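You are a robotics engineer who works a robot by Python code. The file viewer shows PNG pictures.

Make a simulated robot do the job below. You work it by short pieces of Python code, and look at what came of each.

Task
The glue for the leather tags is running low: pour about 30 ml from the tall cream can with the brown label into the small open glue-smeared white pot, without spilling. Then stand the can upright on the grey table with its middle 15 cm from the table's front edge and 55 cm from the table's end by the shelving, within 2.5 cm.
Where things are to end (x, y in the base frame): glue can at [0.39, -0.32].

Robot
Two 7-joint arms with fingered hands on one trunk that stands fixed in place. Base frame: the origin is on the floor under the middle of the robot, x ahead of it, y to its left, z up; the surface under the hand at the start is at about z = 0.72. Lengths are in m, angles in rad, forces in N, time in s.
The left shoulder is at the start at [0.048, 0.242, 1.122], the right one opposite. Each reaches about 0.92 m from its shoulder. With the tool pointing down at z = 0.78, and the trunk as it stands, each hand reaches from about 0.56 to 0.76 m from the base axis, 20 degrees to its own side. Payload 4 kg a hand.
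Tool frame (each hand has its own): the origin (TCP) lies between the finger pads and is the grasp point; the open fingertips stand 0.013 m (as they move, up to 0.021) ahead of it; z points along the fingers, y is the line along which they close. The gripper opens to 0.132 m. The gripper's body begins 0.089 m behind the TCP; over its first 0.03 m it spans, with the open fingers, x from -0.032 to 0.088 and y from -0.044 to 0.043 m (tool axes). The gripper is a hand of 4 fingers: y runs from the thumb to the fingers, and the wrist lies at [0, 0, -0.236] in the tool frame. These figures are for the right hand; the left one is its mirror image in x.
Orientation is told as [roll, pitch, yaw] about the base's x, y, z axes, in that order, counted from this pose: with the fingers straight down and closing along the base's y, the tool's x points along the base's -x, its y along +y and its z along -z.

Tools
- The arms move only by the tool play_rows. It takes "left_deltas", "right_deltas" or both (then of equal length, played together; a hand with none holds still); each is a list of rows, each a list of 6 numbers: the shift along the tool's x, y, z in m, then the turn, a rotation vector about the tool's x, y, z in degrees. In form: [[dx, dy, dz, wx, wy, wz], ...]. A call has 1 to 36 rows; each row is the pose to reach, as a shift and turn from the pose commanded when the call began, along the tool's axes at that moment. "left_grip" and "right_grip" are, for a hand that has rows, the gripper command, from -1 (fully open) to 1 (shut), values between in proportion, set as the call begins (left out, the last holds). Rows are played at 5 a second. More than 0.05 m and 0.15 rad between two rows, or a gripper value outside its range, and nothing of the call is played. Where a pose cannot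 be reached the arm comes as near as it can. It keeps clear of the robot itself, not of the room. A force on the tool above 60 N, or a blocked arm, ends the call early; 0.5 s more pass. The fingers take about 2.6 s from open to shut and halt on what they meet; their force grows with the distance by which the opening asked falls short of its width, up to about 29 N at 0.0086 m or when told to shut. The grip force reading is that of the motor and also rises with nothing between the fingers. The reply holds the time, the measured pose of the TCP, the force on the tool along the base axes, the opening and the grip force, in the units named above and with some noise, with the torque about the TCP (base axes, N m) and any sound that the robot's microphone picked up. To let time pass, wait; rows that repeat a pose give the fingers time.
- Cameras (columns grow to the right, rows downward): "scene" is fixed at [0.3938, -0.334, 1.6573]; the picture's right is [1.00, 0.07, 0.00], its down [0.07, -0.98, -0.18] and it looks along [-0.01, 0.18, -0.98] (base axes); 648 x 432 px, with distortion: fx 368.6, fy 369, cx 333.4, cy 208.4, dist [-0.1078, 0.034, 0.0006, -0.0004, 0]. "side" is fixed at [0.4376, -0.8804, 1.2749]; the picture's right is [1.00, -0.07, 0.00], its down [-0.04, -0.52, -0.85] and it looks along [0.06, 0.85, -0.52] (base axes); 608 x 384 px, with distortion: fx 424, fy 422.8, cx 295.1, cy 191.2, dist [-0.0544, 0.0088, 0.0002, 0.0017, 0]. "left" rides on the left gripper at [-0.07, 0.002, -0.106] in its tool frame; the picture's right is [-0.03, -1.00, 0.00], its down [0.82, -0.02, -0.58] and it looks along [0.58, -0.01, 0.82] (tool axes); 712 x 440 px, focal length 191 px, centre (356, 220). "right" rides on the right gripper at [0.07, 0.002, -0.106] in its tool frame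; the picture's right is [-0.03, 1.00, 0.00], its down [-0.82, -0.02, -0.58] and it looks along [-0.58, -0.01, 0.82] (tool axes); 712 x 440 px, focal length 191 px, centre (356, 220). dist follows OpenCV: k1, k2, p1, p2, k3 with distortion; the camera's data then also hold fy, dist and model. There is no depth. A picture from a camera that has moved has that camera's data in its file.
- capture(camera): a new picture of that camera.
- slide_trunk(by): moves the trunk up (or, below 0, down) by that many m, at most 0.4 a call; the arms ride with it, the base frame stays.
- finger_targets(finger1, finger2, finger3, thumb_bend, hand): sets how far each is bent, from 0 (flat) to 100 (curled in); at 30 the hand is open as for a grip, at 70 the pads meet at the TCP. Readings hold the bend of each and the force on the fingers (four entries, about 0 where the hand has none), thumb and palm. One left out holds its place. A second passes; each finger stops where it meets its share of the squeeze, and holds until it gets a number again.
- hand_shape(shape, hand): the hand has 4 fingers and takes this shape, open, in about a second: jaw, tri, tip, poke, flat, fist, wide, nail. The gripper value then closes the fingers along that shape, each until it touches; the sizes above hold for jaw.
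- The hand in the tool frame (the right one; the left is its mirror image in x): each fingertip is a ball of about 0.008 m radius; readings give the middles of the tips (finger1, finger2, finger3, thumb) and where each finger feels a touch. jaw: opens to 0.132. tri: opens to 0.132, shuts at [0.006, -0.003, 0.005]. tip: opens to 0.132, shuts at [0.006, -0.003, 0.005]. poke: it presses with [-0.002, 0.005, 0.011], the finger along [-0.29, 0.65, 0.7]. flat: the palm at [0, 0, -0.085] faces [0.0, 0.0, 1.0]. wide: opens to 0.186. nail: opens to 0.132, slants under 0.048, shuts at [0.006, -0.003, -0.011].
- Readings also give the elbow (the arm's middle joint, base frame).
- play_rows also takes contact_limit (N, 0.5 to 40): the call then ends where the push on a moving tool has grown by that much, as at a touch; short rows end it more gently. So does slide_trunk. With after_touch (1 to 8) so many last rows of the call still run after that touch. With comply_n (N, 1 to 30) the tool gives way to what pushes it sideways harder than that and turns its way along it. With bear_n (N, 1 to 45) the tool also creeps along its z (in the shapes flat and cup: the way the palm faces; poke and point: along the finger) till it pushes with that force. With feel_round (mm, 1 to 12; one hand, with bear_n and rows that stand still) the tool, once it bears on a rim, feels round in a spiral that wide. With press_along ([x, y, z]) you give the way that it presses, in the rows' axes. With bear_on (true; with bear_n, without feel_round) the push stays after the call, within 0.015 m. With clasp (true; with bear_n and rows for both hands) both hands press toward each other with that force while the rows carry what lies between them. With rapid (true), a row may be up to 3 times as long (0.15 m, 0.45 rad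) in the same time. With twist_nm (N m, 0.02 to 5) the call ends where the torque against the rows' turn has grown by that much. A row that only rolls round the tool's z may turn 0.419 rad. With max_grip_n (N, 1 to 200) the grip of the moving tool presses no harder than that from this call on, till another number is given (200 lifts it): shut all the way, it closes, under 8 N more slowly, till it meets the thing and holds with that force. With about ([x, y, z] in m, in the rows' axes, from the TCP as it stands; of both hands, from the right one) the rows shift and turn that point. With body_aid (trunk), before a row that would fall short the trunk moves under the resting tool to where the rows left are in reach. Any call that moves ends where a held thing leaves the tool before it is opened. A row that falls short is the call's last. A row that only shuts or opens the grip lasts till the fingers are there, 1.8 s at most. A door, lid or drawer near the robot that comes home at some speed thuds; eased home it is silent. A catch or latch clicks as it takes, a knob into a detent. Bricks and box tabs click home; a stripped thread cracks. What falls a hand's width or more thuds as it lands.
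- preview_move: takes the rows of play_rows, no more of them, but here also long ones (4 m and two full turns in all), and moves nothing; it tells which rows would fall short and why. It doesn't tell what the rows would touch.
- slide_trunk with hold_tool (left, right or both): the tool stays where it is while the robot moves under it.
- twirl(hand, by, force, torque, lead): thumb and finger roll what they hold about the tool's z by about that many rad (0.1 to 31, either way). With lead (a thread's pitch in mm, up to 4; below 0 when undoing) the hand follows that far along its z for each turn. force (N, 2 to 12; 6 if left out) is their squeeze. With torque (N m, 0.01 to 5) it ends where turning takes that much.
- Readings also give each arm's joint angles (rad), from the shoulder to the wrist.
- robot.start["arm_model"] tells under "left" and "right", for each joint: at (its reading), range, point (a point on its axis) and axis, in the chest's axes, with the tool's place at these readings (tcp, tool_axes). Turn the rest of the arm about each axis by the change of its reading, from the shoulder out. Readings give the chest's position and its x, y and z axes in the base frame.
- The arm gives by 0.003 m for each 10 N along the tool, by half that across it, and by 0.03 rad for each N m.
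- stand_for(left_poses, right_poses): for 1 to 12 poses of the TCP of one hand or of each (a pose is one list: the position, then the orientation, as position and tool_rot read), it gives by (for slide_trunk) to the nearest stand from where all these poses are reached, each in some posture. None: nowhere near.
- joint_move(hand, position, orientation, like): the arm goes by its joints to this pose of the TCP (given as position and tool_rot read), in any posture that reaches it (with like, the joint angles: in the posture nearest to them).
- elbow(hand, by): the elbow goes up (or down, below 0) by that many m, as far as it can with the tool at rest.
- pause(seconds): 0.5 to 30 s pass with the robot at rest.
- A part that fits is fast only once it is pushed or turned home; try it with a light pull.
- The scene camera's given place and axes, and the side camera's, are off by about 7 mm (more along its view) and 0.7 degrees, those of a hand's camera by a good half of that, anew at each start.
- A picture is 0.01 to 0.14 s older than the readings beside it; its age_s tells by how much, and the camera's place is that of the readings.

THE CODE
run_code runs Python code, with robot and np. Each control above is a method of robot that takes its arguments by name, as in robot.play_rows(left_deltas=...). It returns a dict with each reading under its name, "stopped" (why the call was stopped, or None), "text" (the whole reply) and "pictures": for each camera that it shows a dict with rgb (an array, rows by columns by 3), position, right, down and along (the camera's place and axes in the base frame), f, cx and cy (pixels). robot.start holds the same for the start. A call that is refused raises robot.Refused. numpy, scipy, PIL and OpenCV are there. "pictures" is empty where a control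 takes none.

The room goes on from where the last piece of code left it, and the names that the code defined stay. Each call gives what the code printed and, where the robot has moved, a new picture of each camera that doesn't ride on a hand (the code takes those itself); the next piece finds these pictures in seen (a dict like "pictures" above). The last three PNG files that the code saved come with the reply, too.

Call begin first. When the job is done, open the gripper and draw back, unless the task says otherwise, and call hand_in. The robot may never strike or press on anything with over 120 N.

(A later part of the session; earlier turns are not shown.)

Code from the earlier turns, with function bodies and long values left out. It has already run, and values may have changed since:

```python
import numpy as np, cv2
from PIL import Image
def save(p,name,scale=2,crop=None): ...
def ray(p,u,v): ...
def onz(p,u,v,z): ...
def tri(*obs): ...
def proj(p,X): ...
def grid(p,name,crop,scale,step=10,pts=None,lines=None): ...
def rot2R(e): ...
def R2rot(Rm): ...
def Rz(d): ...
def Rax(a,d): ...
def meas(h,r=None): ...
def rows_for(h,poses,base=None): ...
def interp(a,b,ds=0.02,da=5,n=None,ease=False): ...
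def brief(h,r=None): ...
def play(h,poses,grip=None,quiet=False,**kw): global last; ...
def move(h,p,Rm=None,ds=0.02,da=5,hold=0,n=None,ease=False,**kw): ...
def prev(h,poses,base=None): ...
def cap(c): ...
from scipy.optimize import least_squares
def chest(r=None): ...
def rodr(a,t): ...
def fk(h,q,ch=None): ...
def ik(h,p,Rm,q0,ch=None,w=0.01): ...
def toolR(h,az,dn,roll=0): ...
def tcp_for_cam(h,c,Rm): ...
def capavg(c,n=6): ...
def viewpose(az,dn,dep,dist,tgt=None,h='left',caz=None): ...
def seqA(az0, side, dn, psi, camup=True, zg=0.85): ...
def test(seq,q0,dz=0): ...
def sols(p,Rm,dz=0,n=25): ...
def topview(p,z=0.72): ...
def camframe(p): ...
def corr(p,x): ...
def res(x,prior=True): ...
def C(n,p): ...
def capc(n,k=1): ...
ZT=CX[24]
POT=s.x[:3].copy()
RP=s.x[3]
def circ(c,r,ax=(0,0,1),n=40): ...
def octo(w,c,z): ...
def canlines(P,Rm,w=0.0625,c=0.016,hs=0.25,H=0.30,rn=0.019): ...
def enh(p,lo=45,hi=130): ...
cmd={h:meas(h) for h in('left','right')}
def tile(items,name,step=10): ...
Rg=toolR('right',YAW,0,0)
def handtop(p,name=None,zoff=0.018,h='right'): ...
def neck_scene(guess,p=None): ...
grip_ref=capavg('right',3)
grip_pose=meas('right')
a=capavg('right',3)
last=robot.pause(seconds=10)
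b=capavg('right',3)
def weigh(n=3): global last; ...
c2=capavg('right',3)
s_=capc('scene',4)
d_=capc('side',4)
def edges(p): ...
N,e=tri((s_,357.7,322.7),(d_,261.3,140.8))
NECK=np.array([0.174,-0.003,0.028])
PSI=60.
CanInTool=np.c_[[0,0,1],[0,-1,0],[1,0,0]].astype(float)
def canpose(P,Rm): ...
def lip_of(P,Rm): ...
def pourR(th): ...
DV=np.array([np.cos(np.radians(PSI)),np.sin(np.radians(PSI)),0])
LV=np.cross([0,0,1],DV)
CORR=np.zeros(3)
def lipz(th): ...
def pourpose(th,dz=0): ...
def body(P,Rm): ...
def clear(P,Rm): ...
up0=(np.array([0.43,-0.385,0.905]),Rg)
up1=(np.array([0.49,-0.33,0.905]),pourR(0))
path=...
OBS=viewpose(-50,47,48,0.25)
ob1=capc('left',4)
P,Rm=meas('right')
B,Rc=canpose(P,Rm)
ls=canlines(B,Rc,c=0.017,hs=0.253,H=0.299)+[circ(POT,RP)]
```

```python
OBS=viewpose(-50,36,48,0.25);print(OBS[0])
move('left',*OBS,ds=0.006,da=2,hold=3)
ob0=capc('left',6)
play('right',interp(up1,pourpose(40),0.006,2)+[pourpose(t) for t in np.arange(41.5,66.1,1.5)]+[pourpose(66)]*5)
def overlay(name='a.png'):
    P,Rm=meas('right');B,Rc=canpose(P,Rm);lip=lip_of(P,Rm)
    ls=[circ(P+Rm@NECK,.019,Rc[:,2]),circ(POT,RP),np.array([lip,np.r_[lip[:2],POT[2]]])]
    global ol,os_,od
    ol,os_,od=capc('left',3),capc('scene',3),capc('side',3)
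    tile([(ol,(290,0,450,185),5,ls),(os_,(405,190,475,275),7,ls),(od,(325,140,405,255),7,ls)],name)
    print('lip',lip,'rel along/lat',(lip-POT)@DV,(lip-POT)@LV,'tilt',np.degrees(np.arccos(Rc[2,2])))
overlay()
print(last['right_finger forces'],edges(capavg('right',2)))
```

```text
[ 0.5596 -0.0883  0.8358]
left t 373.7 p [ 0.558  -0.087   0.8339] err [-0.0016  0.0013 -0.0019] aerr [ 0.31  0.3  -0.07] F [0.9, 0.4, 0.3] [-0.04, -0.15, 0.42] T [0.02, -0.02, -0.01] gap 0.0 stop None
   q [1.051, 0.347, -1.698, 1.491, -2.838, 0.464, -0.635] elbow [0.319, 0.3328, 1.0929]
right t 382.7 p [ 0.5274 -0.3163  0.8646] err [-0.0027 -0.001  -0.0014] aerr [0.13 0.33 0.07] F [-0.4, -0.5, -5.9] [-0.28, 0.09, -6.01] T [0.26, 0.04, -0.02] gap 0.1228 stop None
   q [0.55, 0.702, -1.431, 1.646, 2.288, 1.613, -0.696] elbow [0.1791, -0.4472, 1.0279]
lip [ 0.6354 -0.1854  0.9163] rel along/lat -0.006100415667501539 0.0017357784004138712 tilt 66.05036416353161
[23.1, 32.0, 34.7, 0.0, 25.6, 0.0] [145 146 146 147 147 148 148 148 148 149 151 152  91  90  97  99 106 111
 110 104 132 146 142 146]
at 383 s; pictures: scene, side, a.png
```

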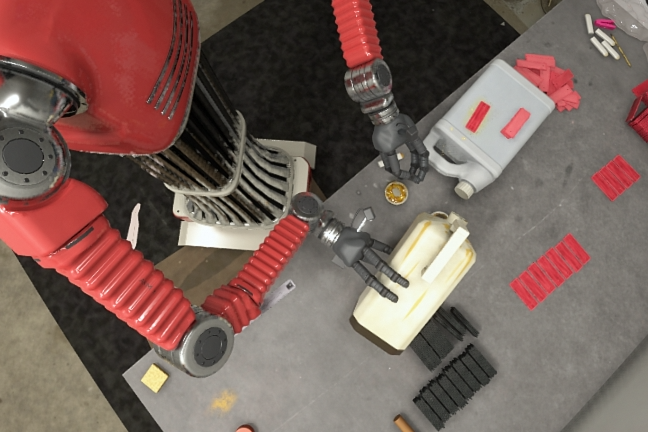

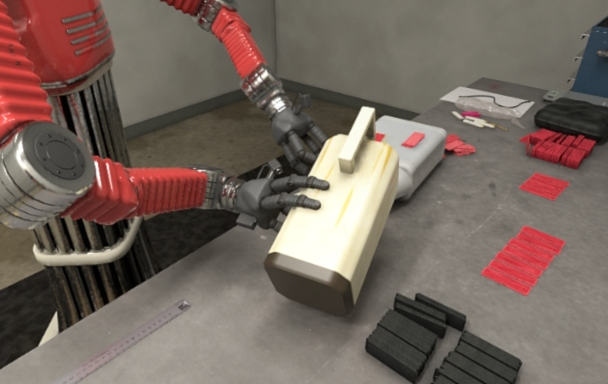

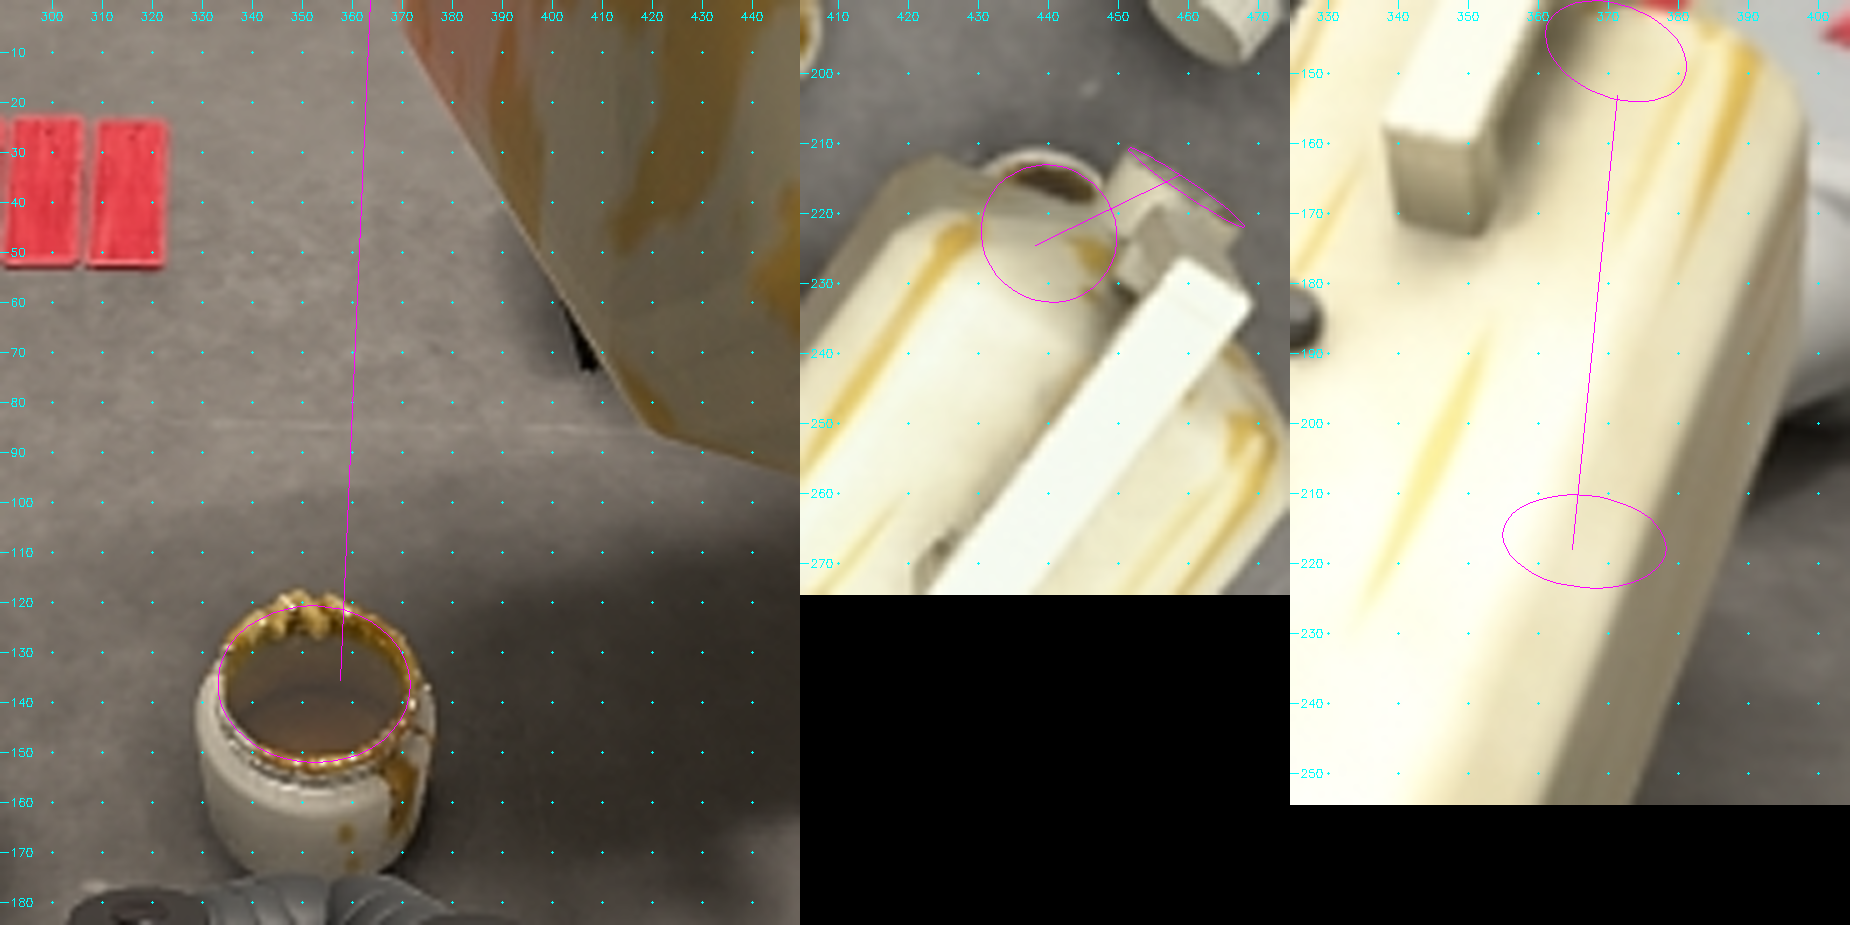

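```python
from scipy.ndimage import uniform_filter, median_filter
def potmask(p,r_=0.0165):
    m=np.zeros(p['rgb'].shape[:2],np.uint8);cv2.fillPoly(m,[np.round(proj(p,circ(POT,r_))).astype(np.int32)],1);return m>0
def score(p,ref,m):
    d=p['rgb'].astype(float)-ref['rgb'].astype(float)
    d=uniform_filter(d,(4,2,1));v=d[m];v=v-np.median(v,0)
    return np.abs(v).max(1).max()
LOG=[]
def tilt_to(t0,t1,step=1.0,hold=0,**kw):
    n=max(1,int(np.ceil(abs(t1-t0)/step)))
    return play('right',[pourpose(t) for t in np.linspace(t0,t1,n+1)[1:]]+[pourpose(t1)]*hold,quiet=True,**kw)
def mtilt():
    P,Rm=meas('right');return np.degrees(np.arccos(Rm[2,0]))
TH=66.
def creep(t1,step,hold,thr=16,back=6):
    global TH
    ref=capc('left',1);m=potmask(ref)
    while TH<t1-1e-6:
        t=min(TH+step,t1);tilt_to(TH,t,1.0,hold);TH=t
        p=capc('left',1);s=score(p,ref,m);LOG.append((last['time'],TH,mtilt(),p))
        print(last['time'],TH,round(mtilt(),2),'score',round(s,1),last['right_ft_torque'],last['stopped'])
        if s>thr or last['stopped']:
            tilt_to(TH,TH-back,2.0,2);TH-=back;print('back to',TH);return True
        ref=p
    return False
CORR=np.array([0.002,0.0005,0.001])
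creep(82,2,2)
overlay()
print(last['right_finger forces'],edges(capavg('right',2)))
```

```text
383.7 68.0 68.0 score 5.9 [0.26, 0.04, -0.01] None
384.6 70.0 69.89 score 5.8 [0.28, 0.02, 0.0] None
385.5 72.0 72.18 score 10.6 [0.23, 0.04, 0.03] None
386.4 74.0 74.19 score 9.9 [0.27, 0.04, 0.02] None
387.3 76.0 76.19 score 5.8 [0.22, 0.06, -0.03] None
388.2 78.0 78.31 score 8.8 [0.21, 0.05, 0.01] None
389.1 80.0 80.2 score 5.4 [0.21, 0.04, 0.01] None
390.0 82.0 82.44 score 5.9 [0.14, 0.06, -0.03] None
lip [ 0.6363 -0.1843  0.8419] rel along/lat -0.004644119128573696 0.0015343511229836057 tilt 82.43695710427313
[22.7, 32.6, 34.9, 0.1, 26.3, 0.0] [127 127 128 128 129 129 129 130 130 132 138  97  66  75  79  80  86  82
  79  75  79  78  78  81]
at 390 s; pictures: scene, side, a.png
```

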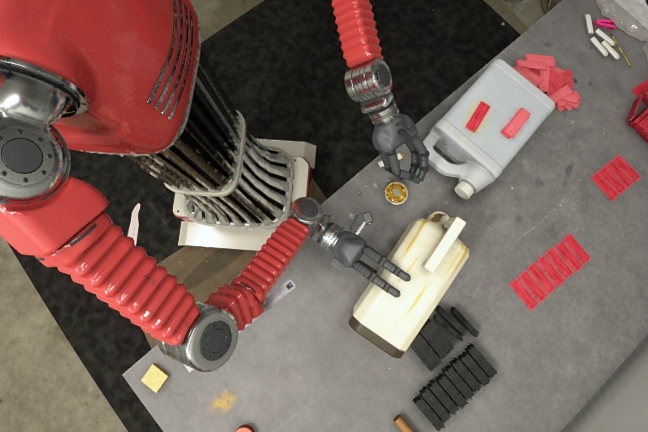

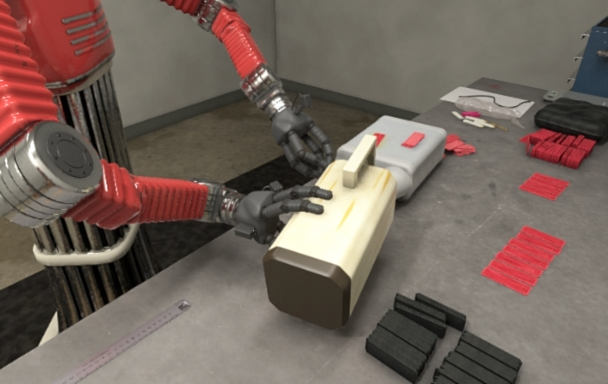

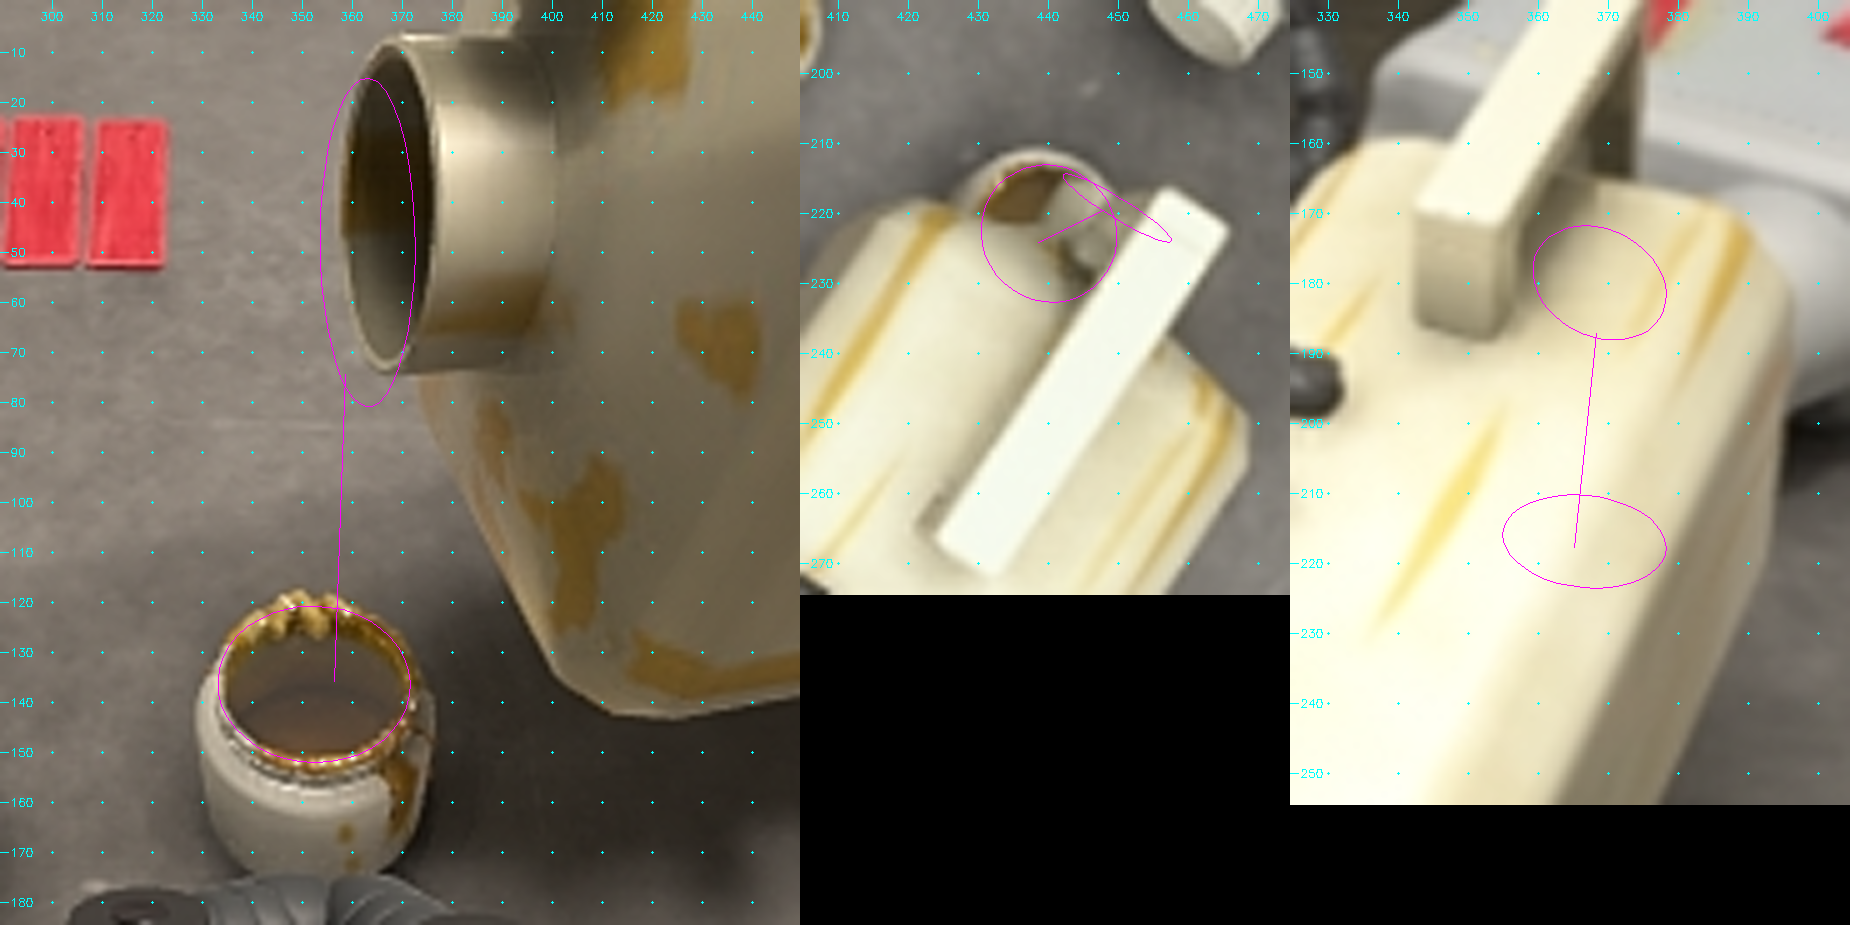

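```python
P,Rm=meas('right');B,Rc=canpose(P,Rm)
obs=np.array([(368.5,7),(376.8,38),(367.5,74),(357.8,42),(374,18),(373.5,63),(360.5,20),(360,63)])
def f(x):
    q=proj(ol,circ(P+Rm@np.array([x[0],x[1],x[2]]),x[3],Rc[:,2],400))
    return np.r_[[np.linalg.norm(q-o,axis=1).min() for o in obs],(x[2]-.028)/.001,(x[3]-.019)/.001]
s=least_squares(f,[.171,.001,.028,.019],x_scale=.001,diff_step=1e-2);print(s.x,s.fun)
NECK=s.x[:3].copy()
CORR=np.array([0.002,0.0003,0.001])
play('right',[pourpose(82)]*4,quiet=True)
overlay()
P,Rm=meas('right');B,Rc=canpose(P,Rm)
tile([(os_,(420,200,475,245),16,None),(os_,(420,200,475,245),16,[circ(P+Rm@NECK,.019,Rc[:,2]),circ(POT,RP)])],'b.png',5)
```

```text
[0.1708 0.0012 0.0288 0.0184] [ 0.5984  0.5632  0.2417  0.1575  0.9582  0.9616  0.3094  0.132   0.7738
 -0.575 ]
lip [ 0.6369 -0.1843  0.8431] rel along/lat -0.004393345795221458 0.001090901406113863 tilt 82.43695710427313
at 391 s; pictures: scene, side, a.png, b.png
```

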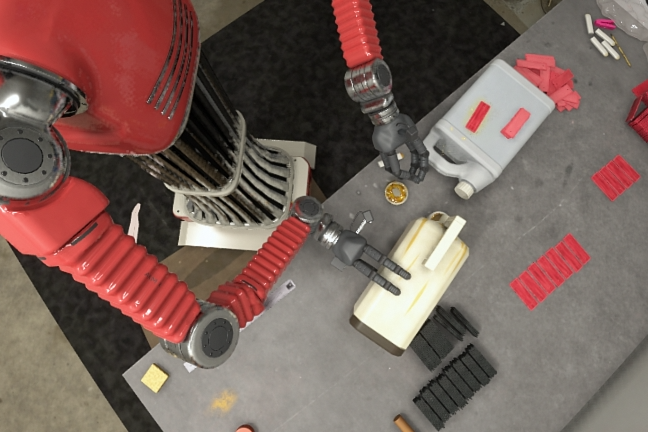

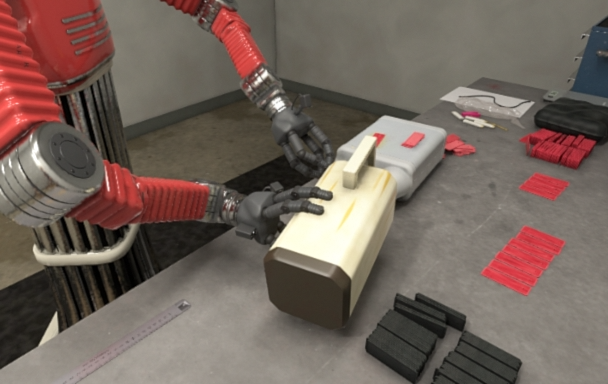

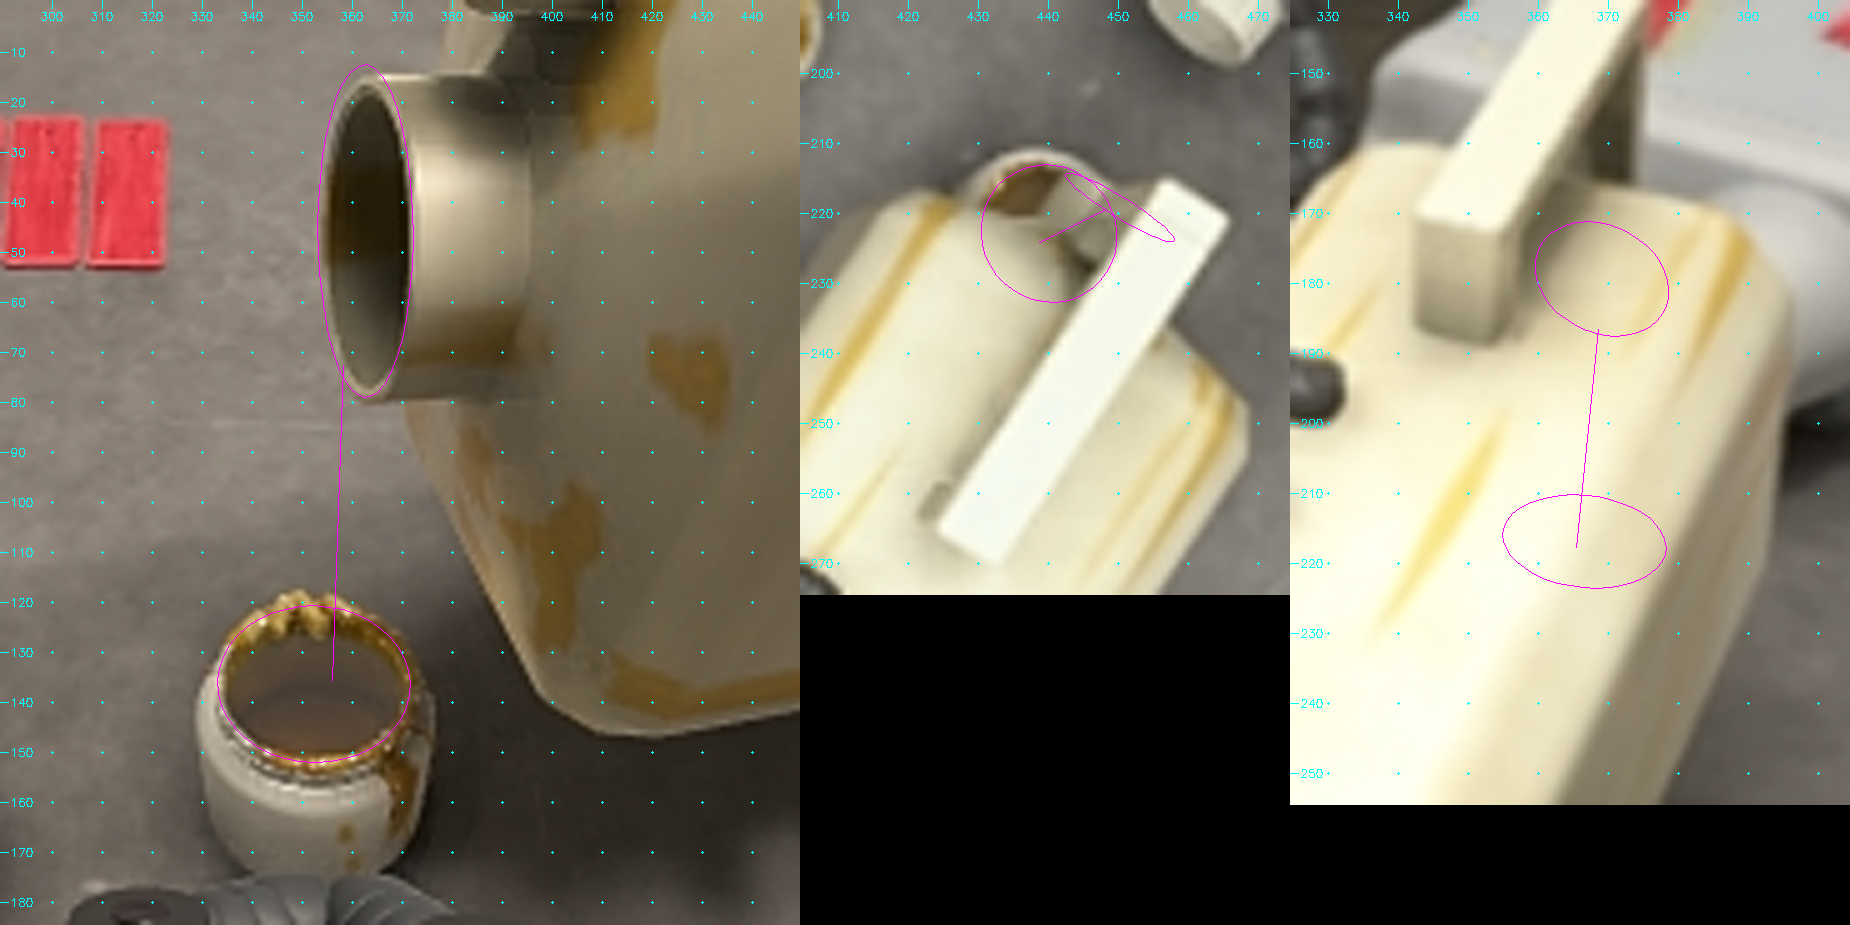

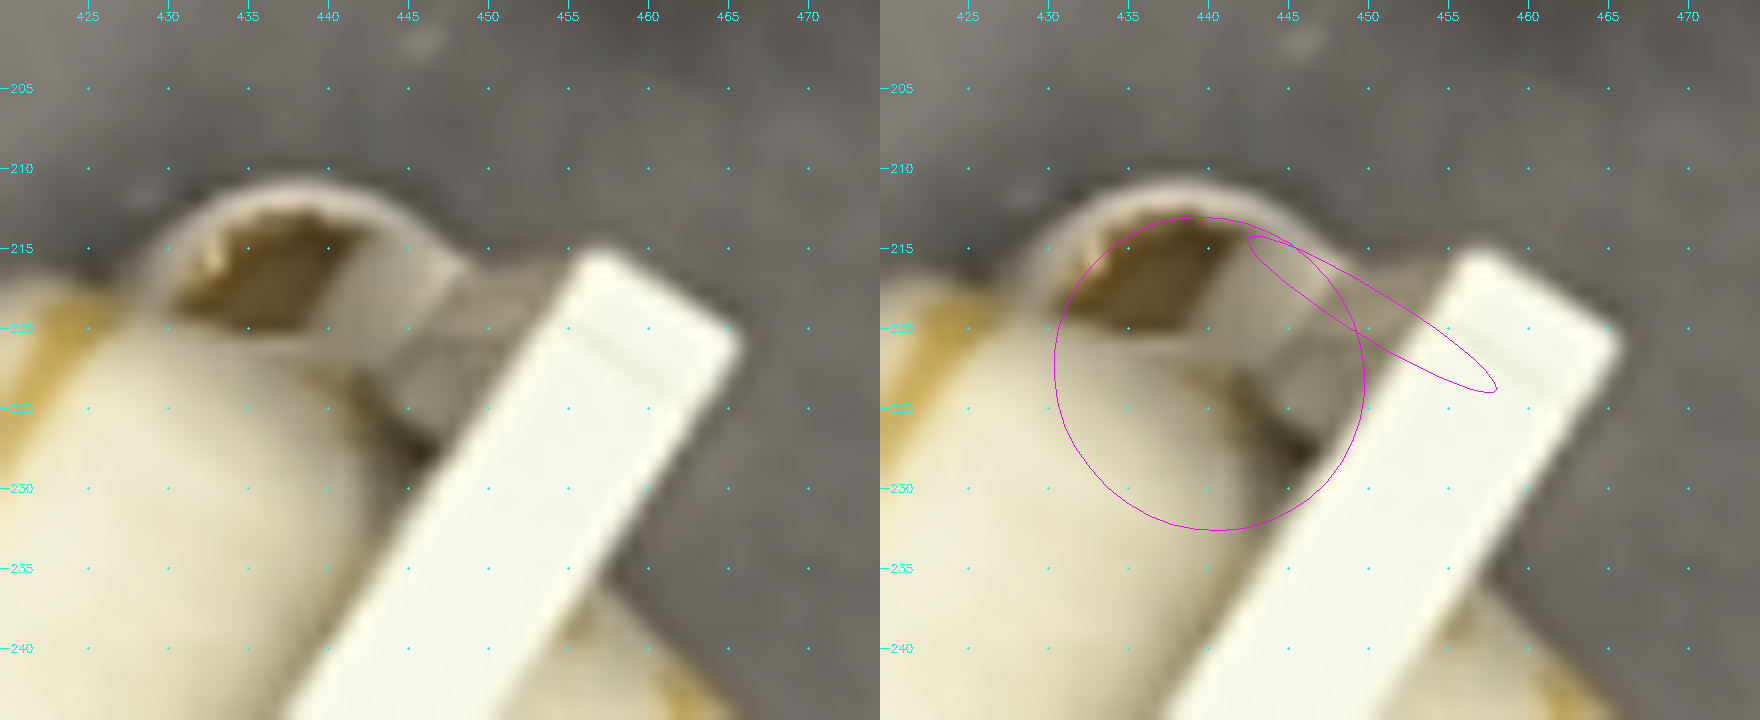

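```python
CORR=np.array([0.003,-0.0003,0.001])
def strip(items,name,crop=(318,60,398,170),scale=4,cols=5,lo=None):
    ims=[]
    for t,th,mt,p in items:
        im=(enh(p,*lo) if lo else p)['rgb'][crop[1]:crop[3],crop[0]:crop[2]]
        im=cv2.resize(np.ascontiguousarray(im),None,fx=scale,fy=scale,interpolation=cv2.INTER_CUBIC)
        cv2.putText(im,'%.1fs %.1f (%.1f)'%(t,th,mt),(4,16),0,0.5,(0,255,255),1);ims.append(im)
    while len(ims)%cols: ims.append(ims[0]*0)
    Image.fromarray(np.vstack([np.hstack(ims[i:i+cols]) for i in range(0,len(ims),cols)])).save(name)
n0=len(LOG)
creep(92,1,3,thr=14)
strip(LOG[n0:],'b.png')
overlay()
print(last['right_finger forces'],edges(capavg('right',2)))
```

```text
391.8 83.0 83.24 score 14.1 [0.16, 0.09, 0.0] None
back to 77.0
lip [ 0.6379 -0.1848  0.8669] rel along/lat -0.004351029727542826 -7.921159922192319e-05 tilt 77.10844960955647
[22.8, 32.5, 34.9, 0.0, 26.0, 0.0] [143 144 145 145 145 145 146 146 146 148 155 122  77  87  94  93 104 101
 101  96 117 113 113 117]
at 393 s; pictures: scene, side, b.png, a.png
```

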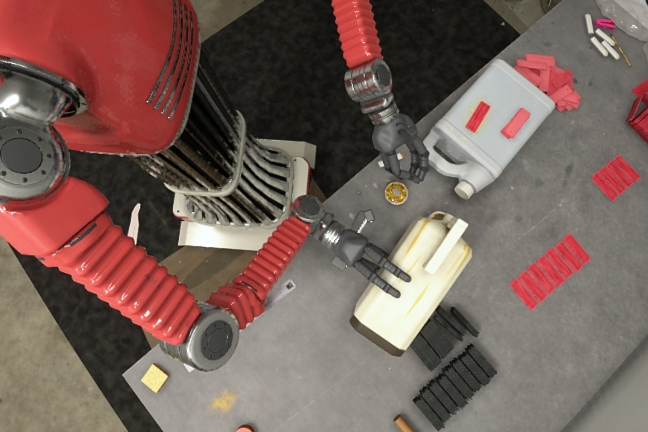

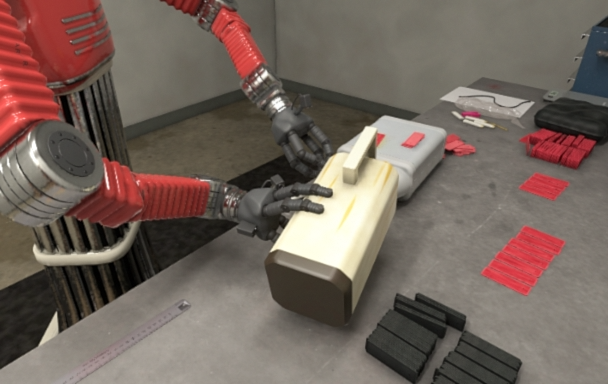

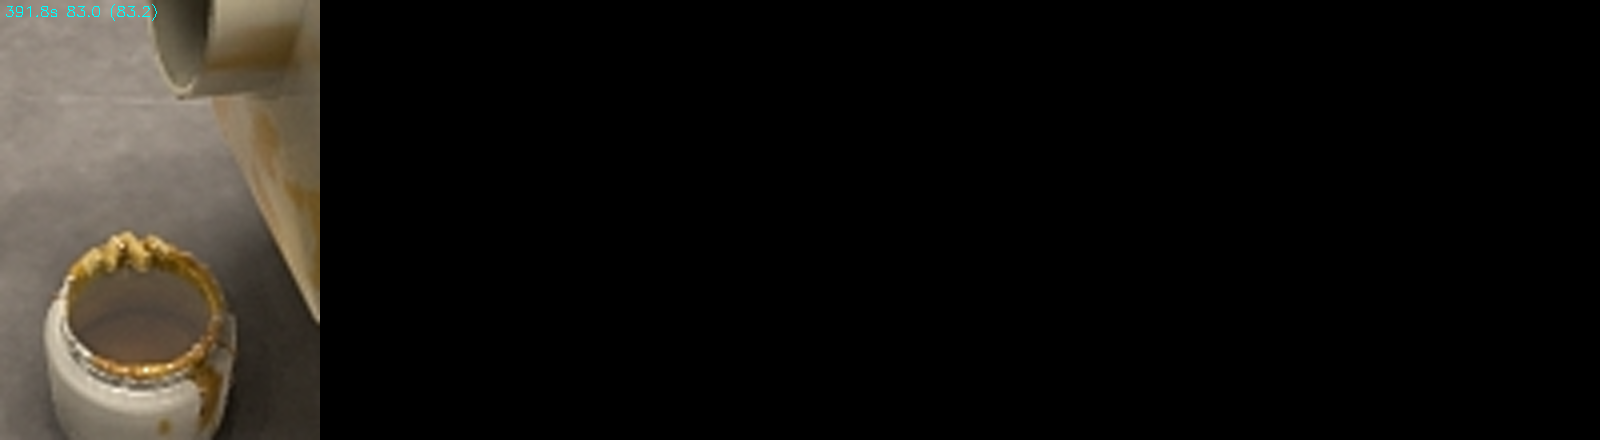

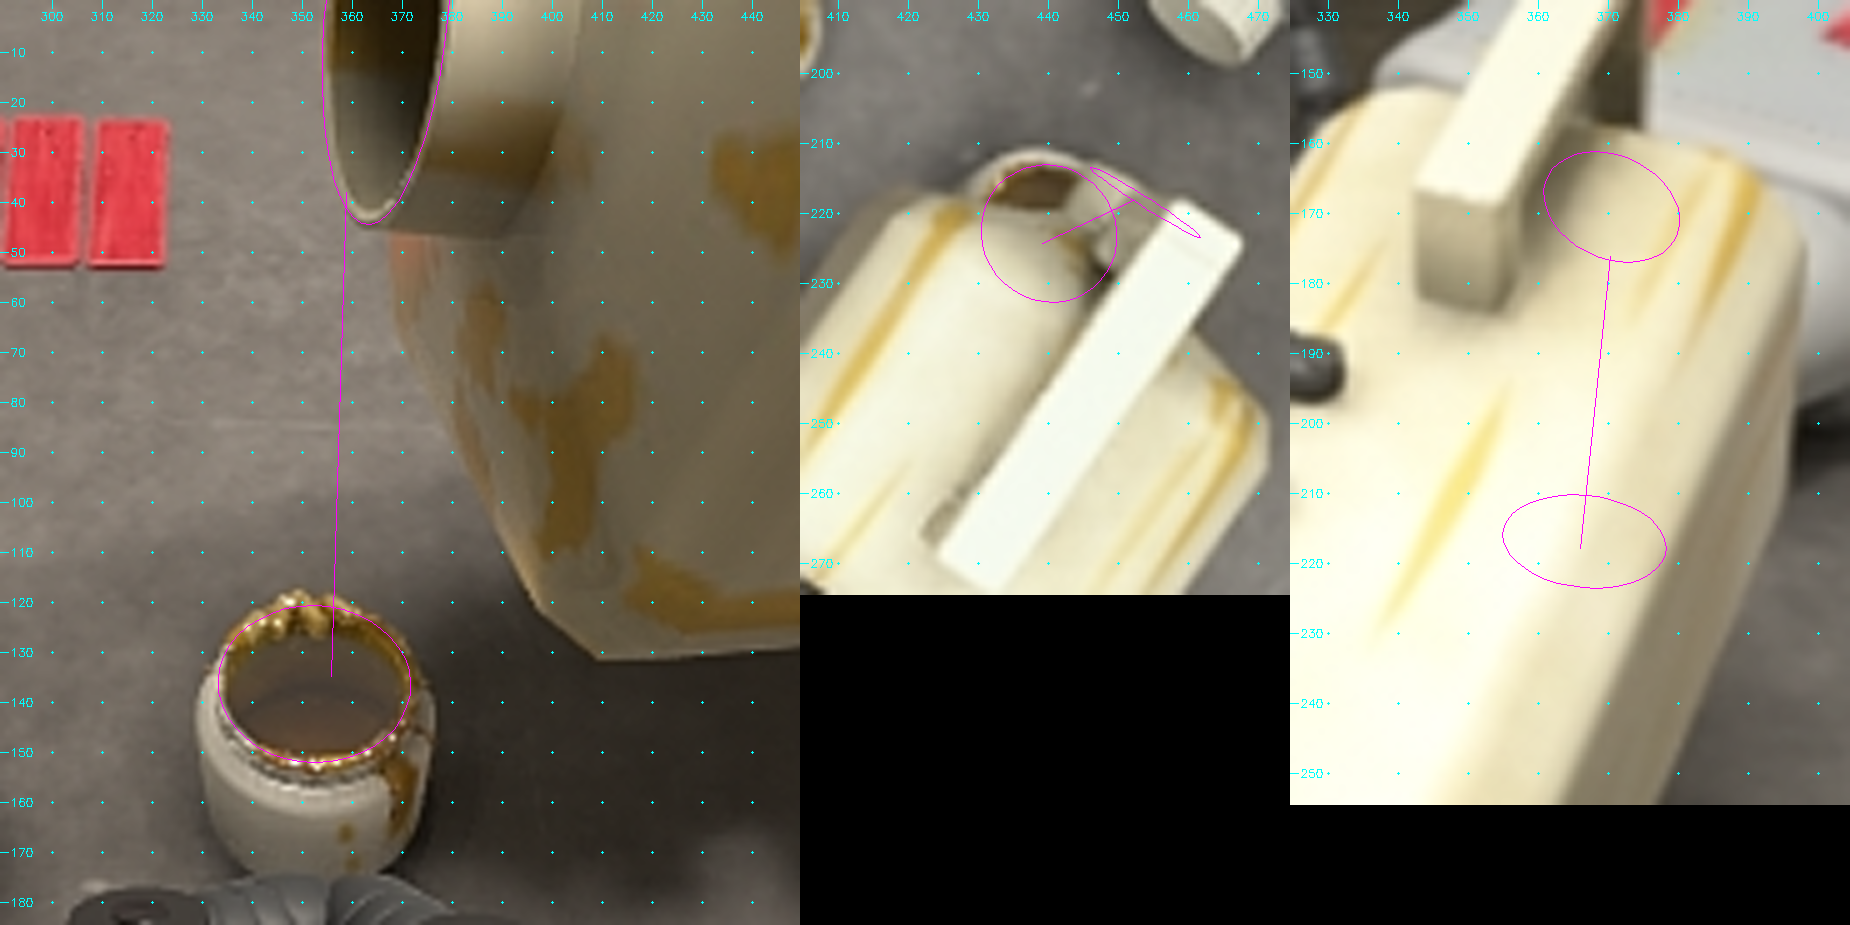

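```python
def potmask(p,r_=0.016):
    m=np.zeros(p['rgb'].shape[:2],np.uint8);cv2.fillPoly(m,[np.round(proj(p,circ(POT,r_))).astype(np.int32)],1)
    v0=int(proj(p,POT)[0,1]);m[:v0-4]=0;return m>0
m=potmask(LOG[-1][3]);print(m.sum(),[round(score(a_[3],b_[3],m),1) for a_,b_ in zip(LOG[1:],LOG[:-1])])
def lipz(th): return np.interp(th,[40,60,70,80,85,90,95,100,130],[1.02,0.945,0.90,0.853,0.83,0.813,0.805,0.801,0.801])
tilt_to(TH,83,1.0,2);TH=83.
n0=len(LOG)
creep(92,1,3,thr=10,back=4)
strip(LOG[n0:],'b.png')
overlay()
print(last['right_finger forces'],edges(capavg('right',2)))
```

```text
381 [np.float64(2.0), np.float64(2.4), np.float64(2.1), np.float64(2.2), np.float64(2.2), np.float64(2.2), np.float64(2.4), np.float64(2.2)]
395.5 84.0 84.04 score 1.6 [0.11, 0.15, 0.0] None
396.4 85.0 85.24 score 1.6 [0.08, 0.15, 0.01] None
397.3 86.0 86.28 score 2.1 [0.13, 0.14, -0.03] None
398.2 87.0 87.25 score 2.6 [0.09, 0.15, -0.01] None
399.1 88.0 87.88 score 2.5 [0.08, 0.18, 0.0] None
400.0 89.0 89.2 score 1.9 [0.08, 0.15, 0.02] None
400.9 90.0 90.23 score 1.8 [0.02, 0.21, -0.02] None
401.8 91.0 90.92 score 1.8 [0.04, 0.18, 0.0] None
402.7 92.0 92.35 score 2.0 [-0.04, 0.2, -0.02] None
lip [ 0.6395 -0.1838  0.809 ] rel along/lat -0.002687723960204583 -0.000995575630610522 tilt 92.34912696003639
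[22.8, 32.4, 34.0, 0.0, 27.1, 0.0] [154 154 155 155 155 155 156 156 157 160 166 101  83  93  95 101  98  89
  83  67  61  64  63  63]
at 403 s; pictures: scene, side, b.png, a.png
```

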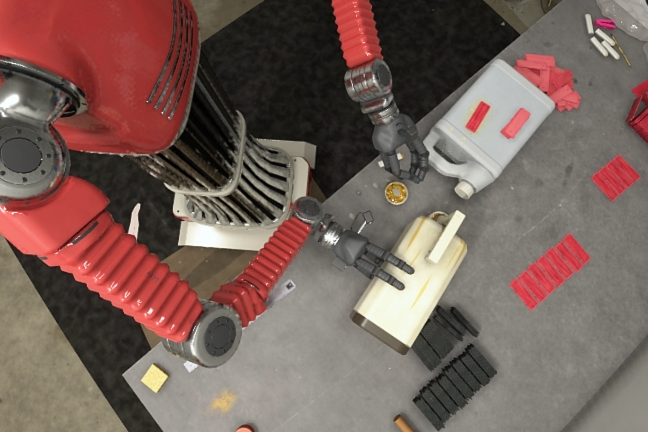

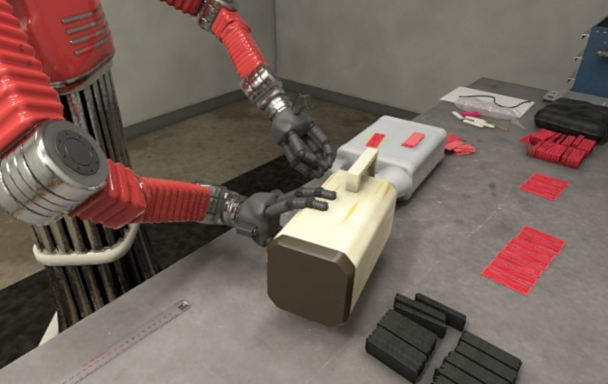

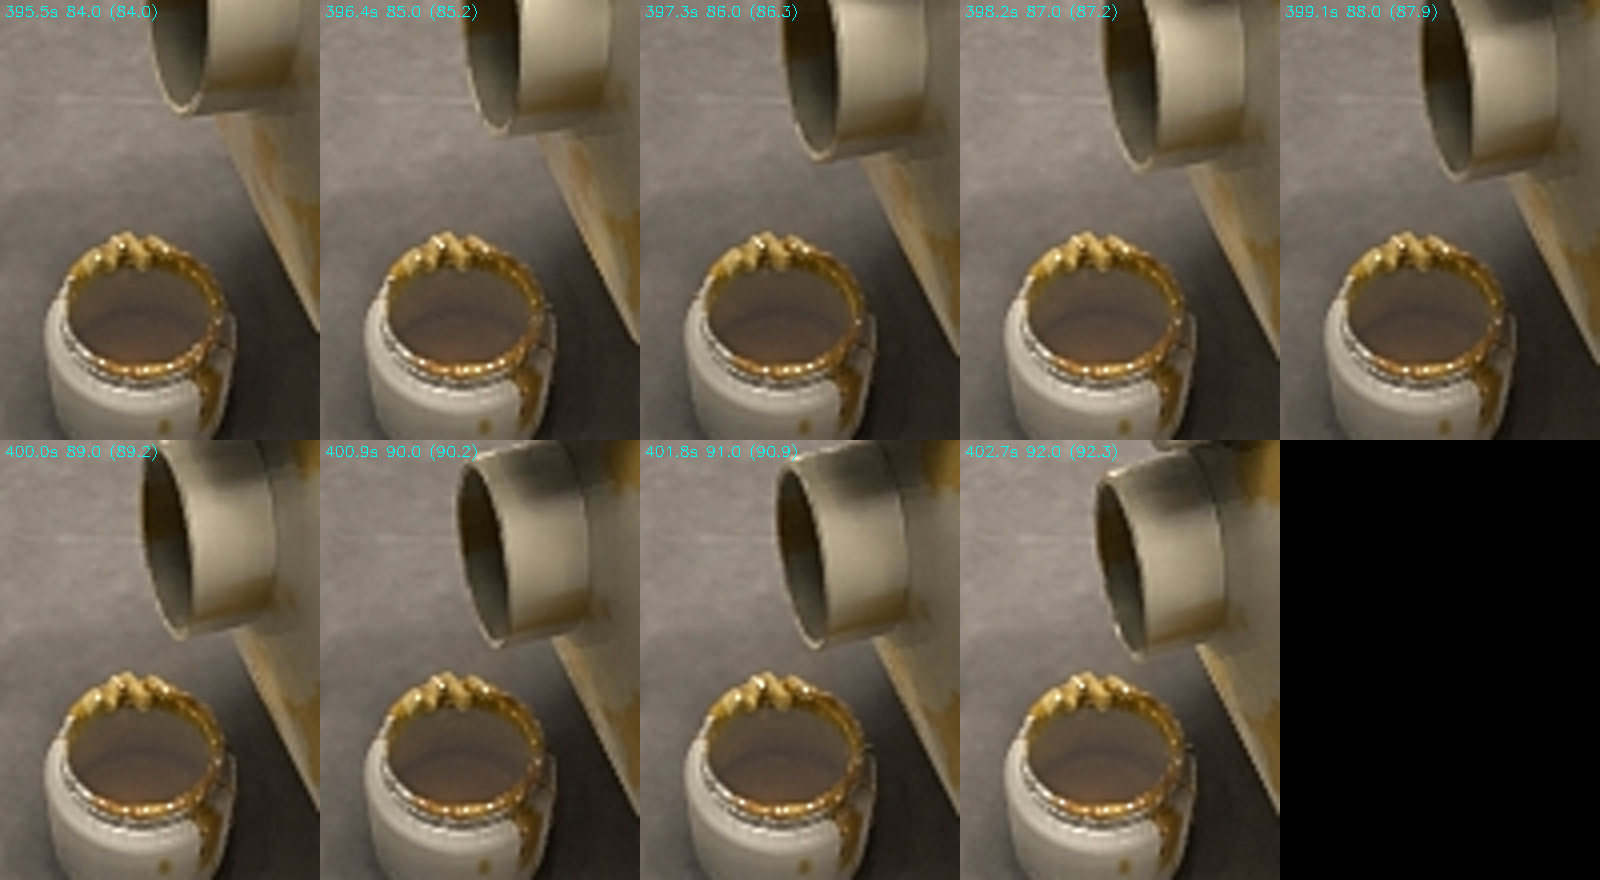

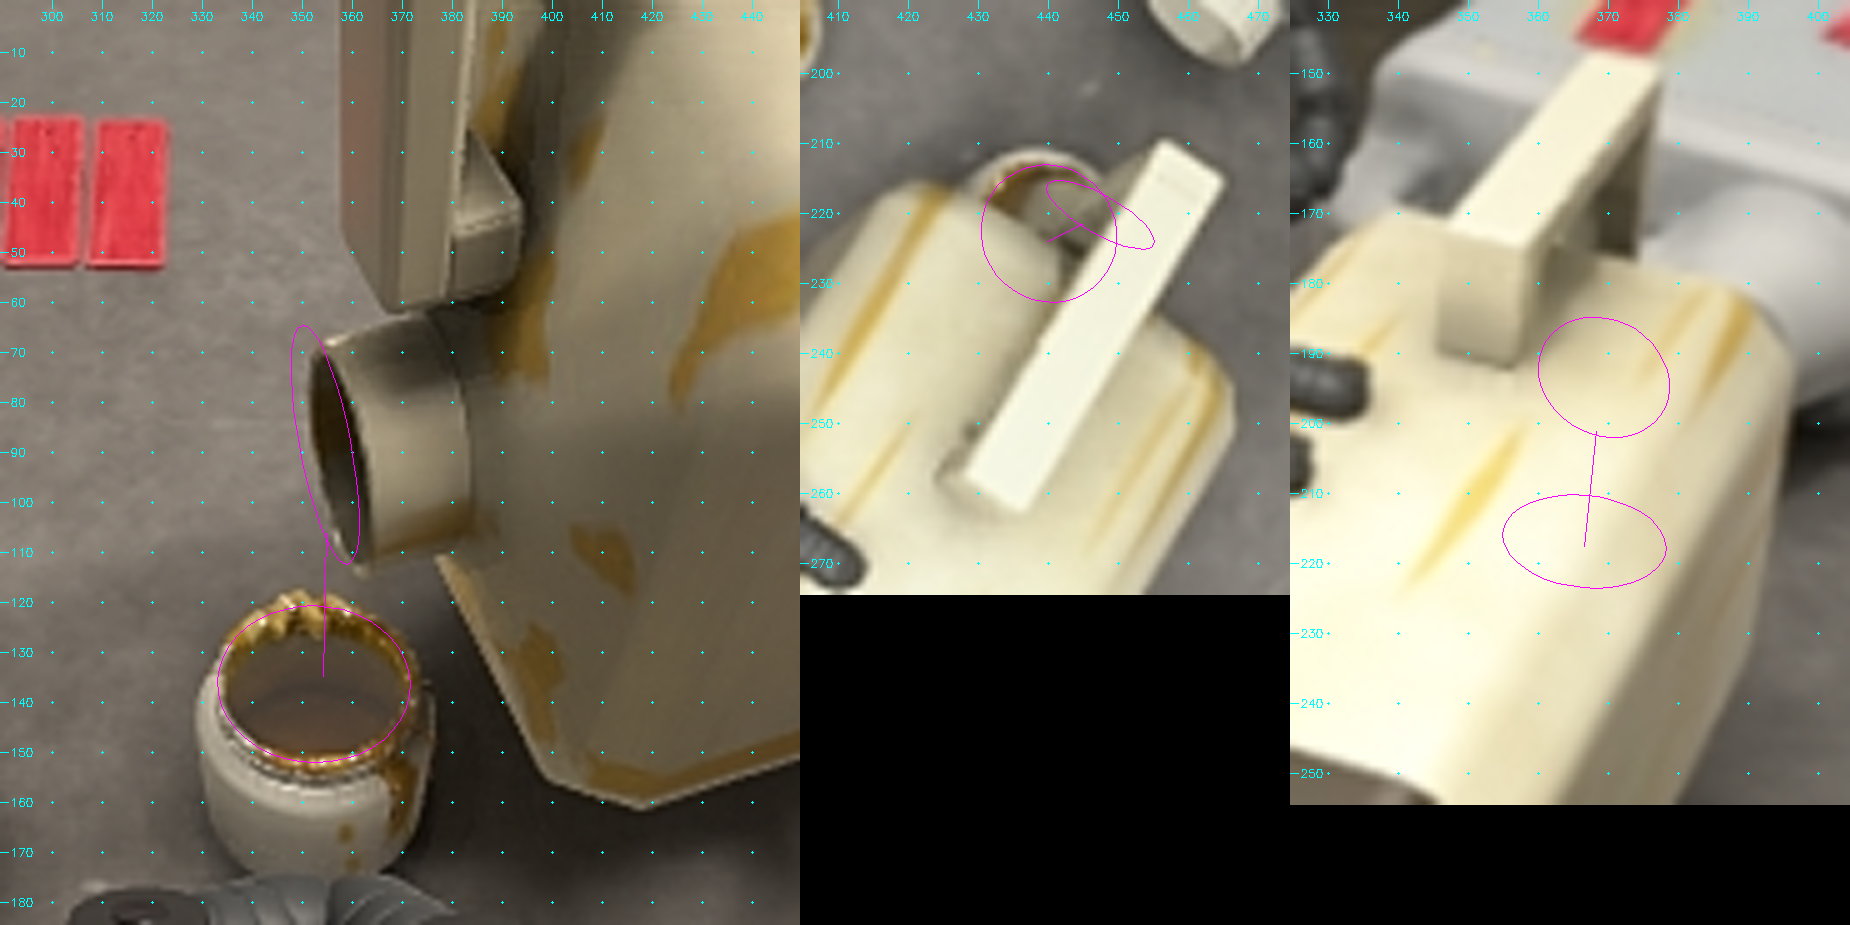

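```python
NECK+=np.array([-0.002,-0.001,0]);CORR=np.array([0.002,-0.0005,0.001])
n0=len(LOG)
creep(99,0.5,3,thr=5.5,back=5)
strip(LOG[n0:][-10:],'b.png')
overlay()
print(last['right_finger forces'],edges(capavg('right',2)))
```

```text
403.6 92.5 92.69 score 2.0 [0.02, 0.18, -0.03] None
404.6 93.0 92.86 score 1.9 [0.01, 0.18, -0.01] None
405.5 93.5 93.61 score 2.5 [-0.06, 0.18, 0.01] None
406.4 94.0 94.07 score 2.2 [-0.02, 0.21, 0.03] None
407.3 94.5 94.35 score 1.9 [-0.05, 0.2, -0.01] None
408.2 95.0 95.27 score 1.8 [-0.07, 0.22, -0.01] None
409.1 95.5 95.67 score 2.1 [-0.07, 0.24, 0.0] None
410.0 96.0 96.07 score 1.8 [-0.08, 0.19, 0.0] None
410.9 96.5 96.7 score 1.8 [-0.03, 0.21, -0.03] None
412.7 97.0 96.7 score 2.0 [-0.06, 0.21, -0.01] None
414.5 97.5 97.56 score 2.1 [-0.07, 0.22, 0.02] None
416.2 98.0 98.25 score 2.1 [-0.1, 0.23, -0.01] None
418.0 98.5 98.42 score 2.1 [-0.05, 0.2, 0.03] None
419.8 99.0 99.34 score 2.0 [-0.12, 0.27, 0.01] None
lip [ 0.638  -0.1865  0.8013] rel along/lat -0.005735970620051145 -0.001038546860847395 tilt 99.33921206063243
[23.2, 31.9, 33.6, 0.0, 27.4, 0.0] [170 170 171 172 173 173 174 174 176 179 181 106 102 112 111 122 115 106
 102  76  71  72  72  73]
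at 422 s; pictures: scene, side, b.png, a.png
```

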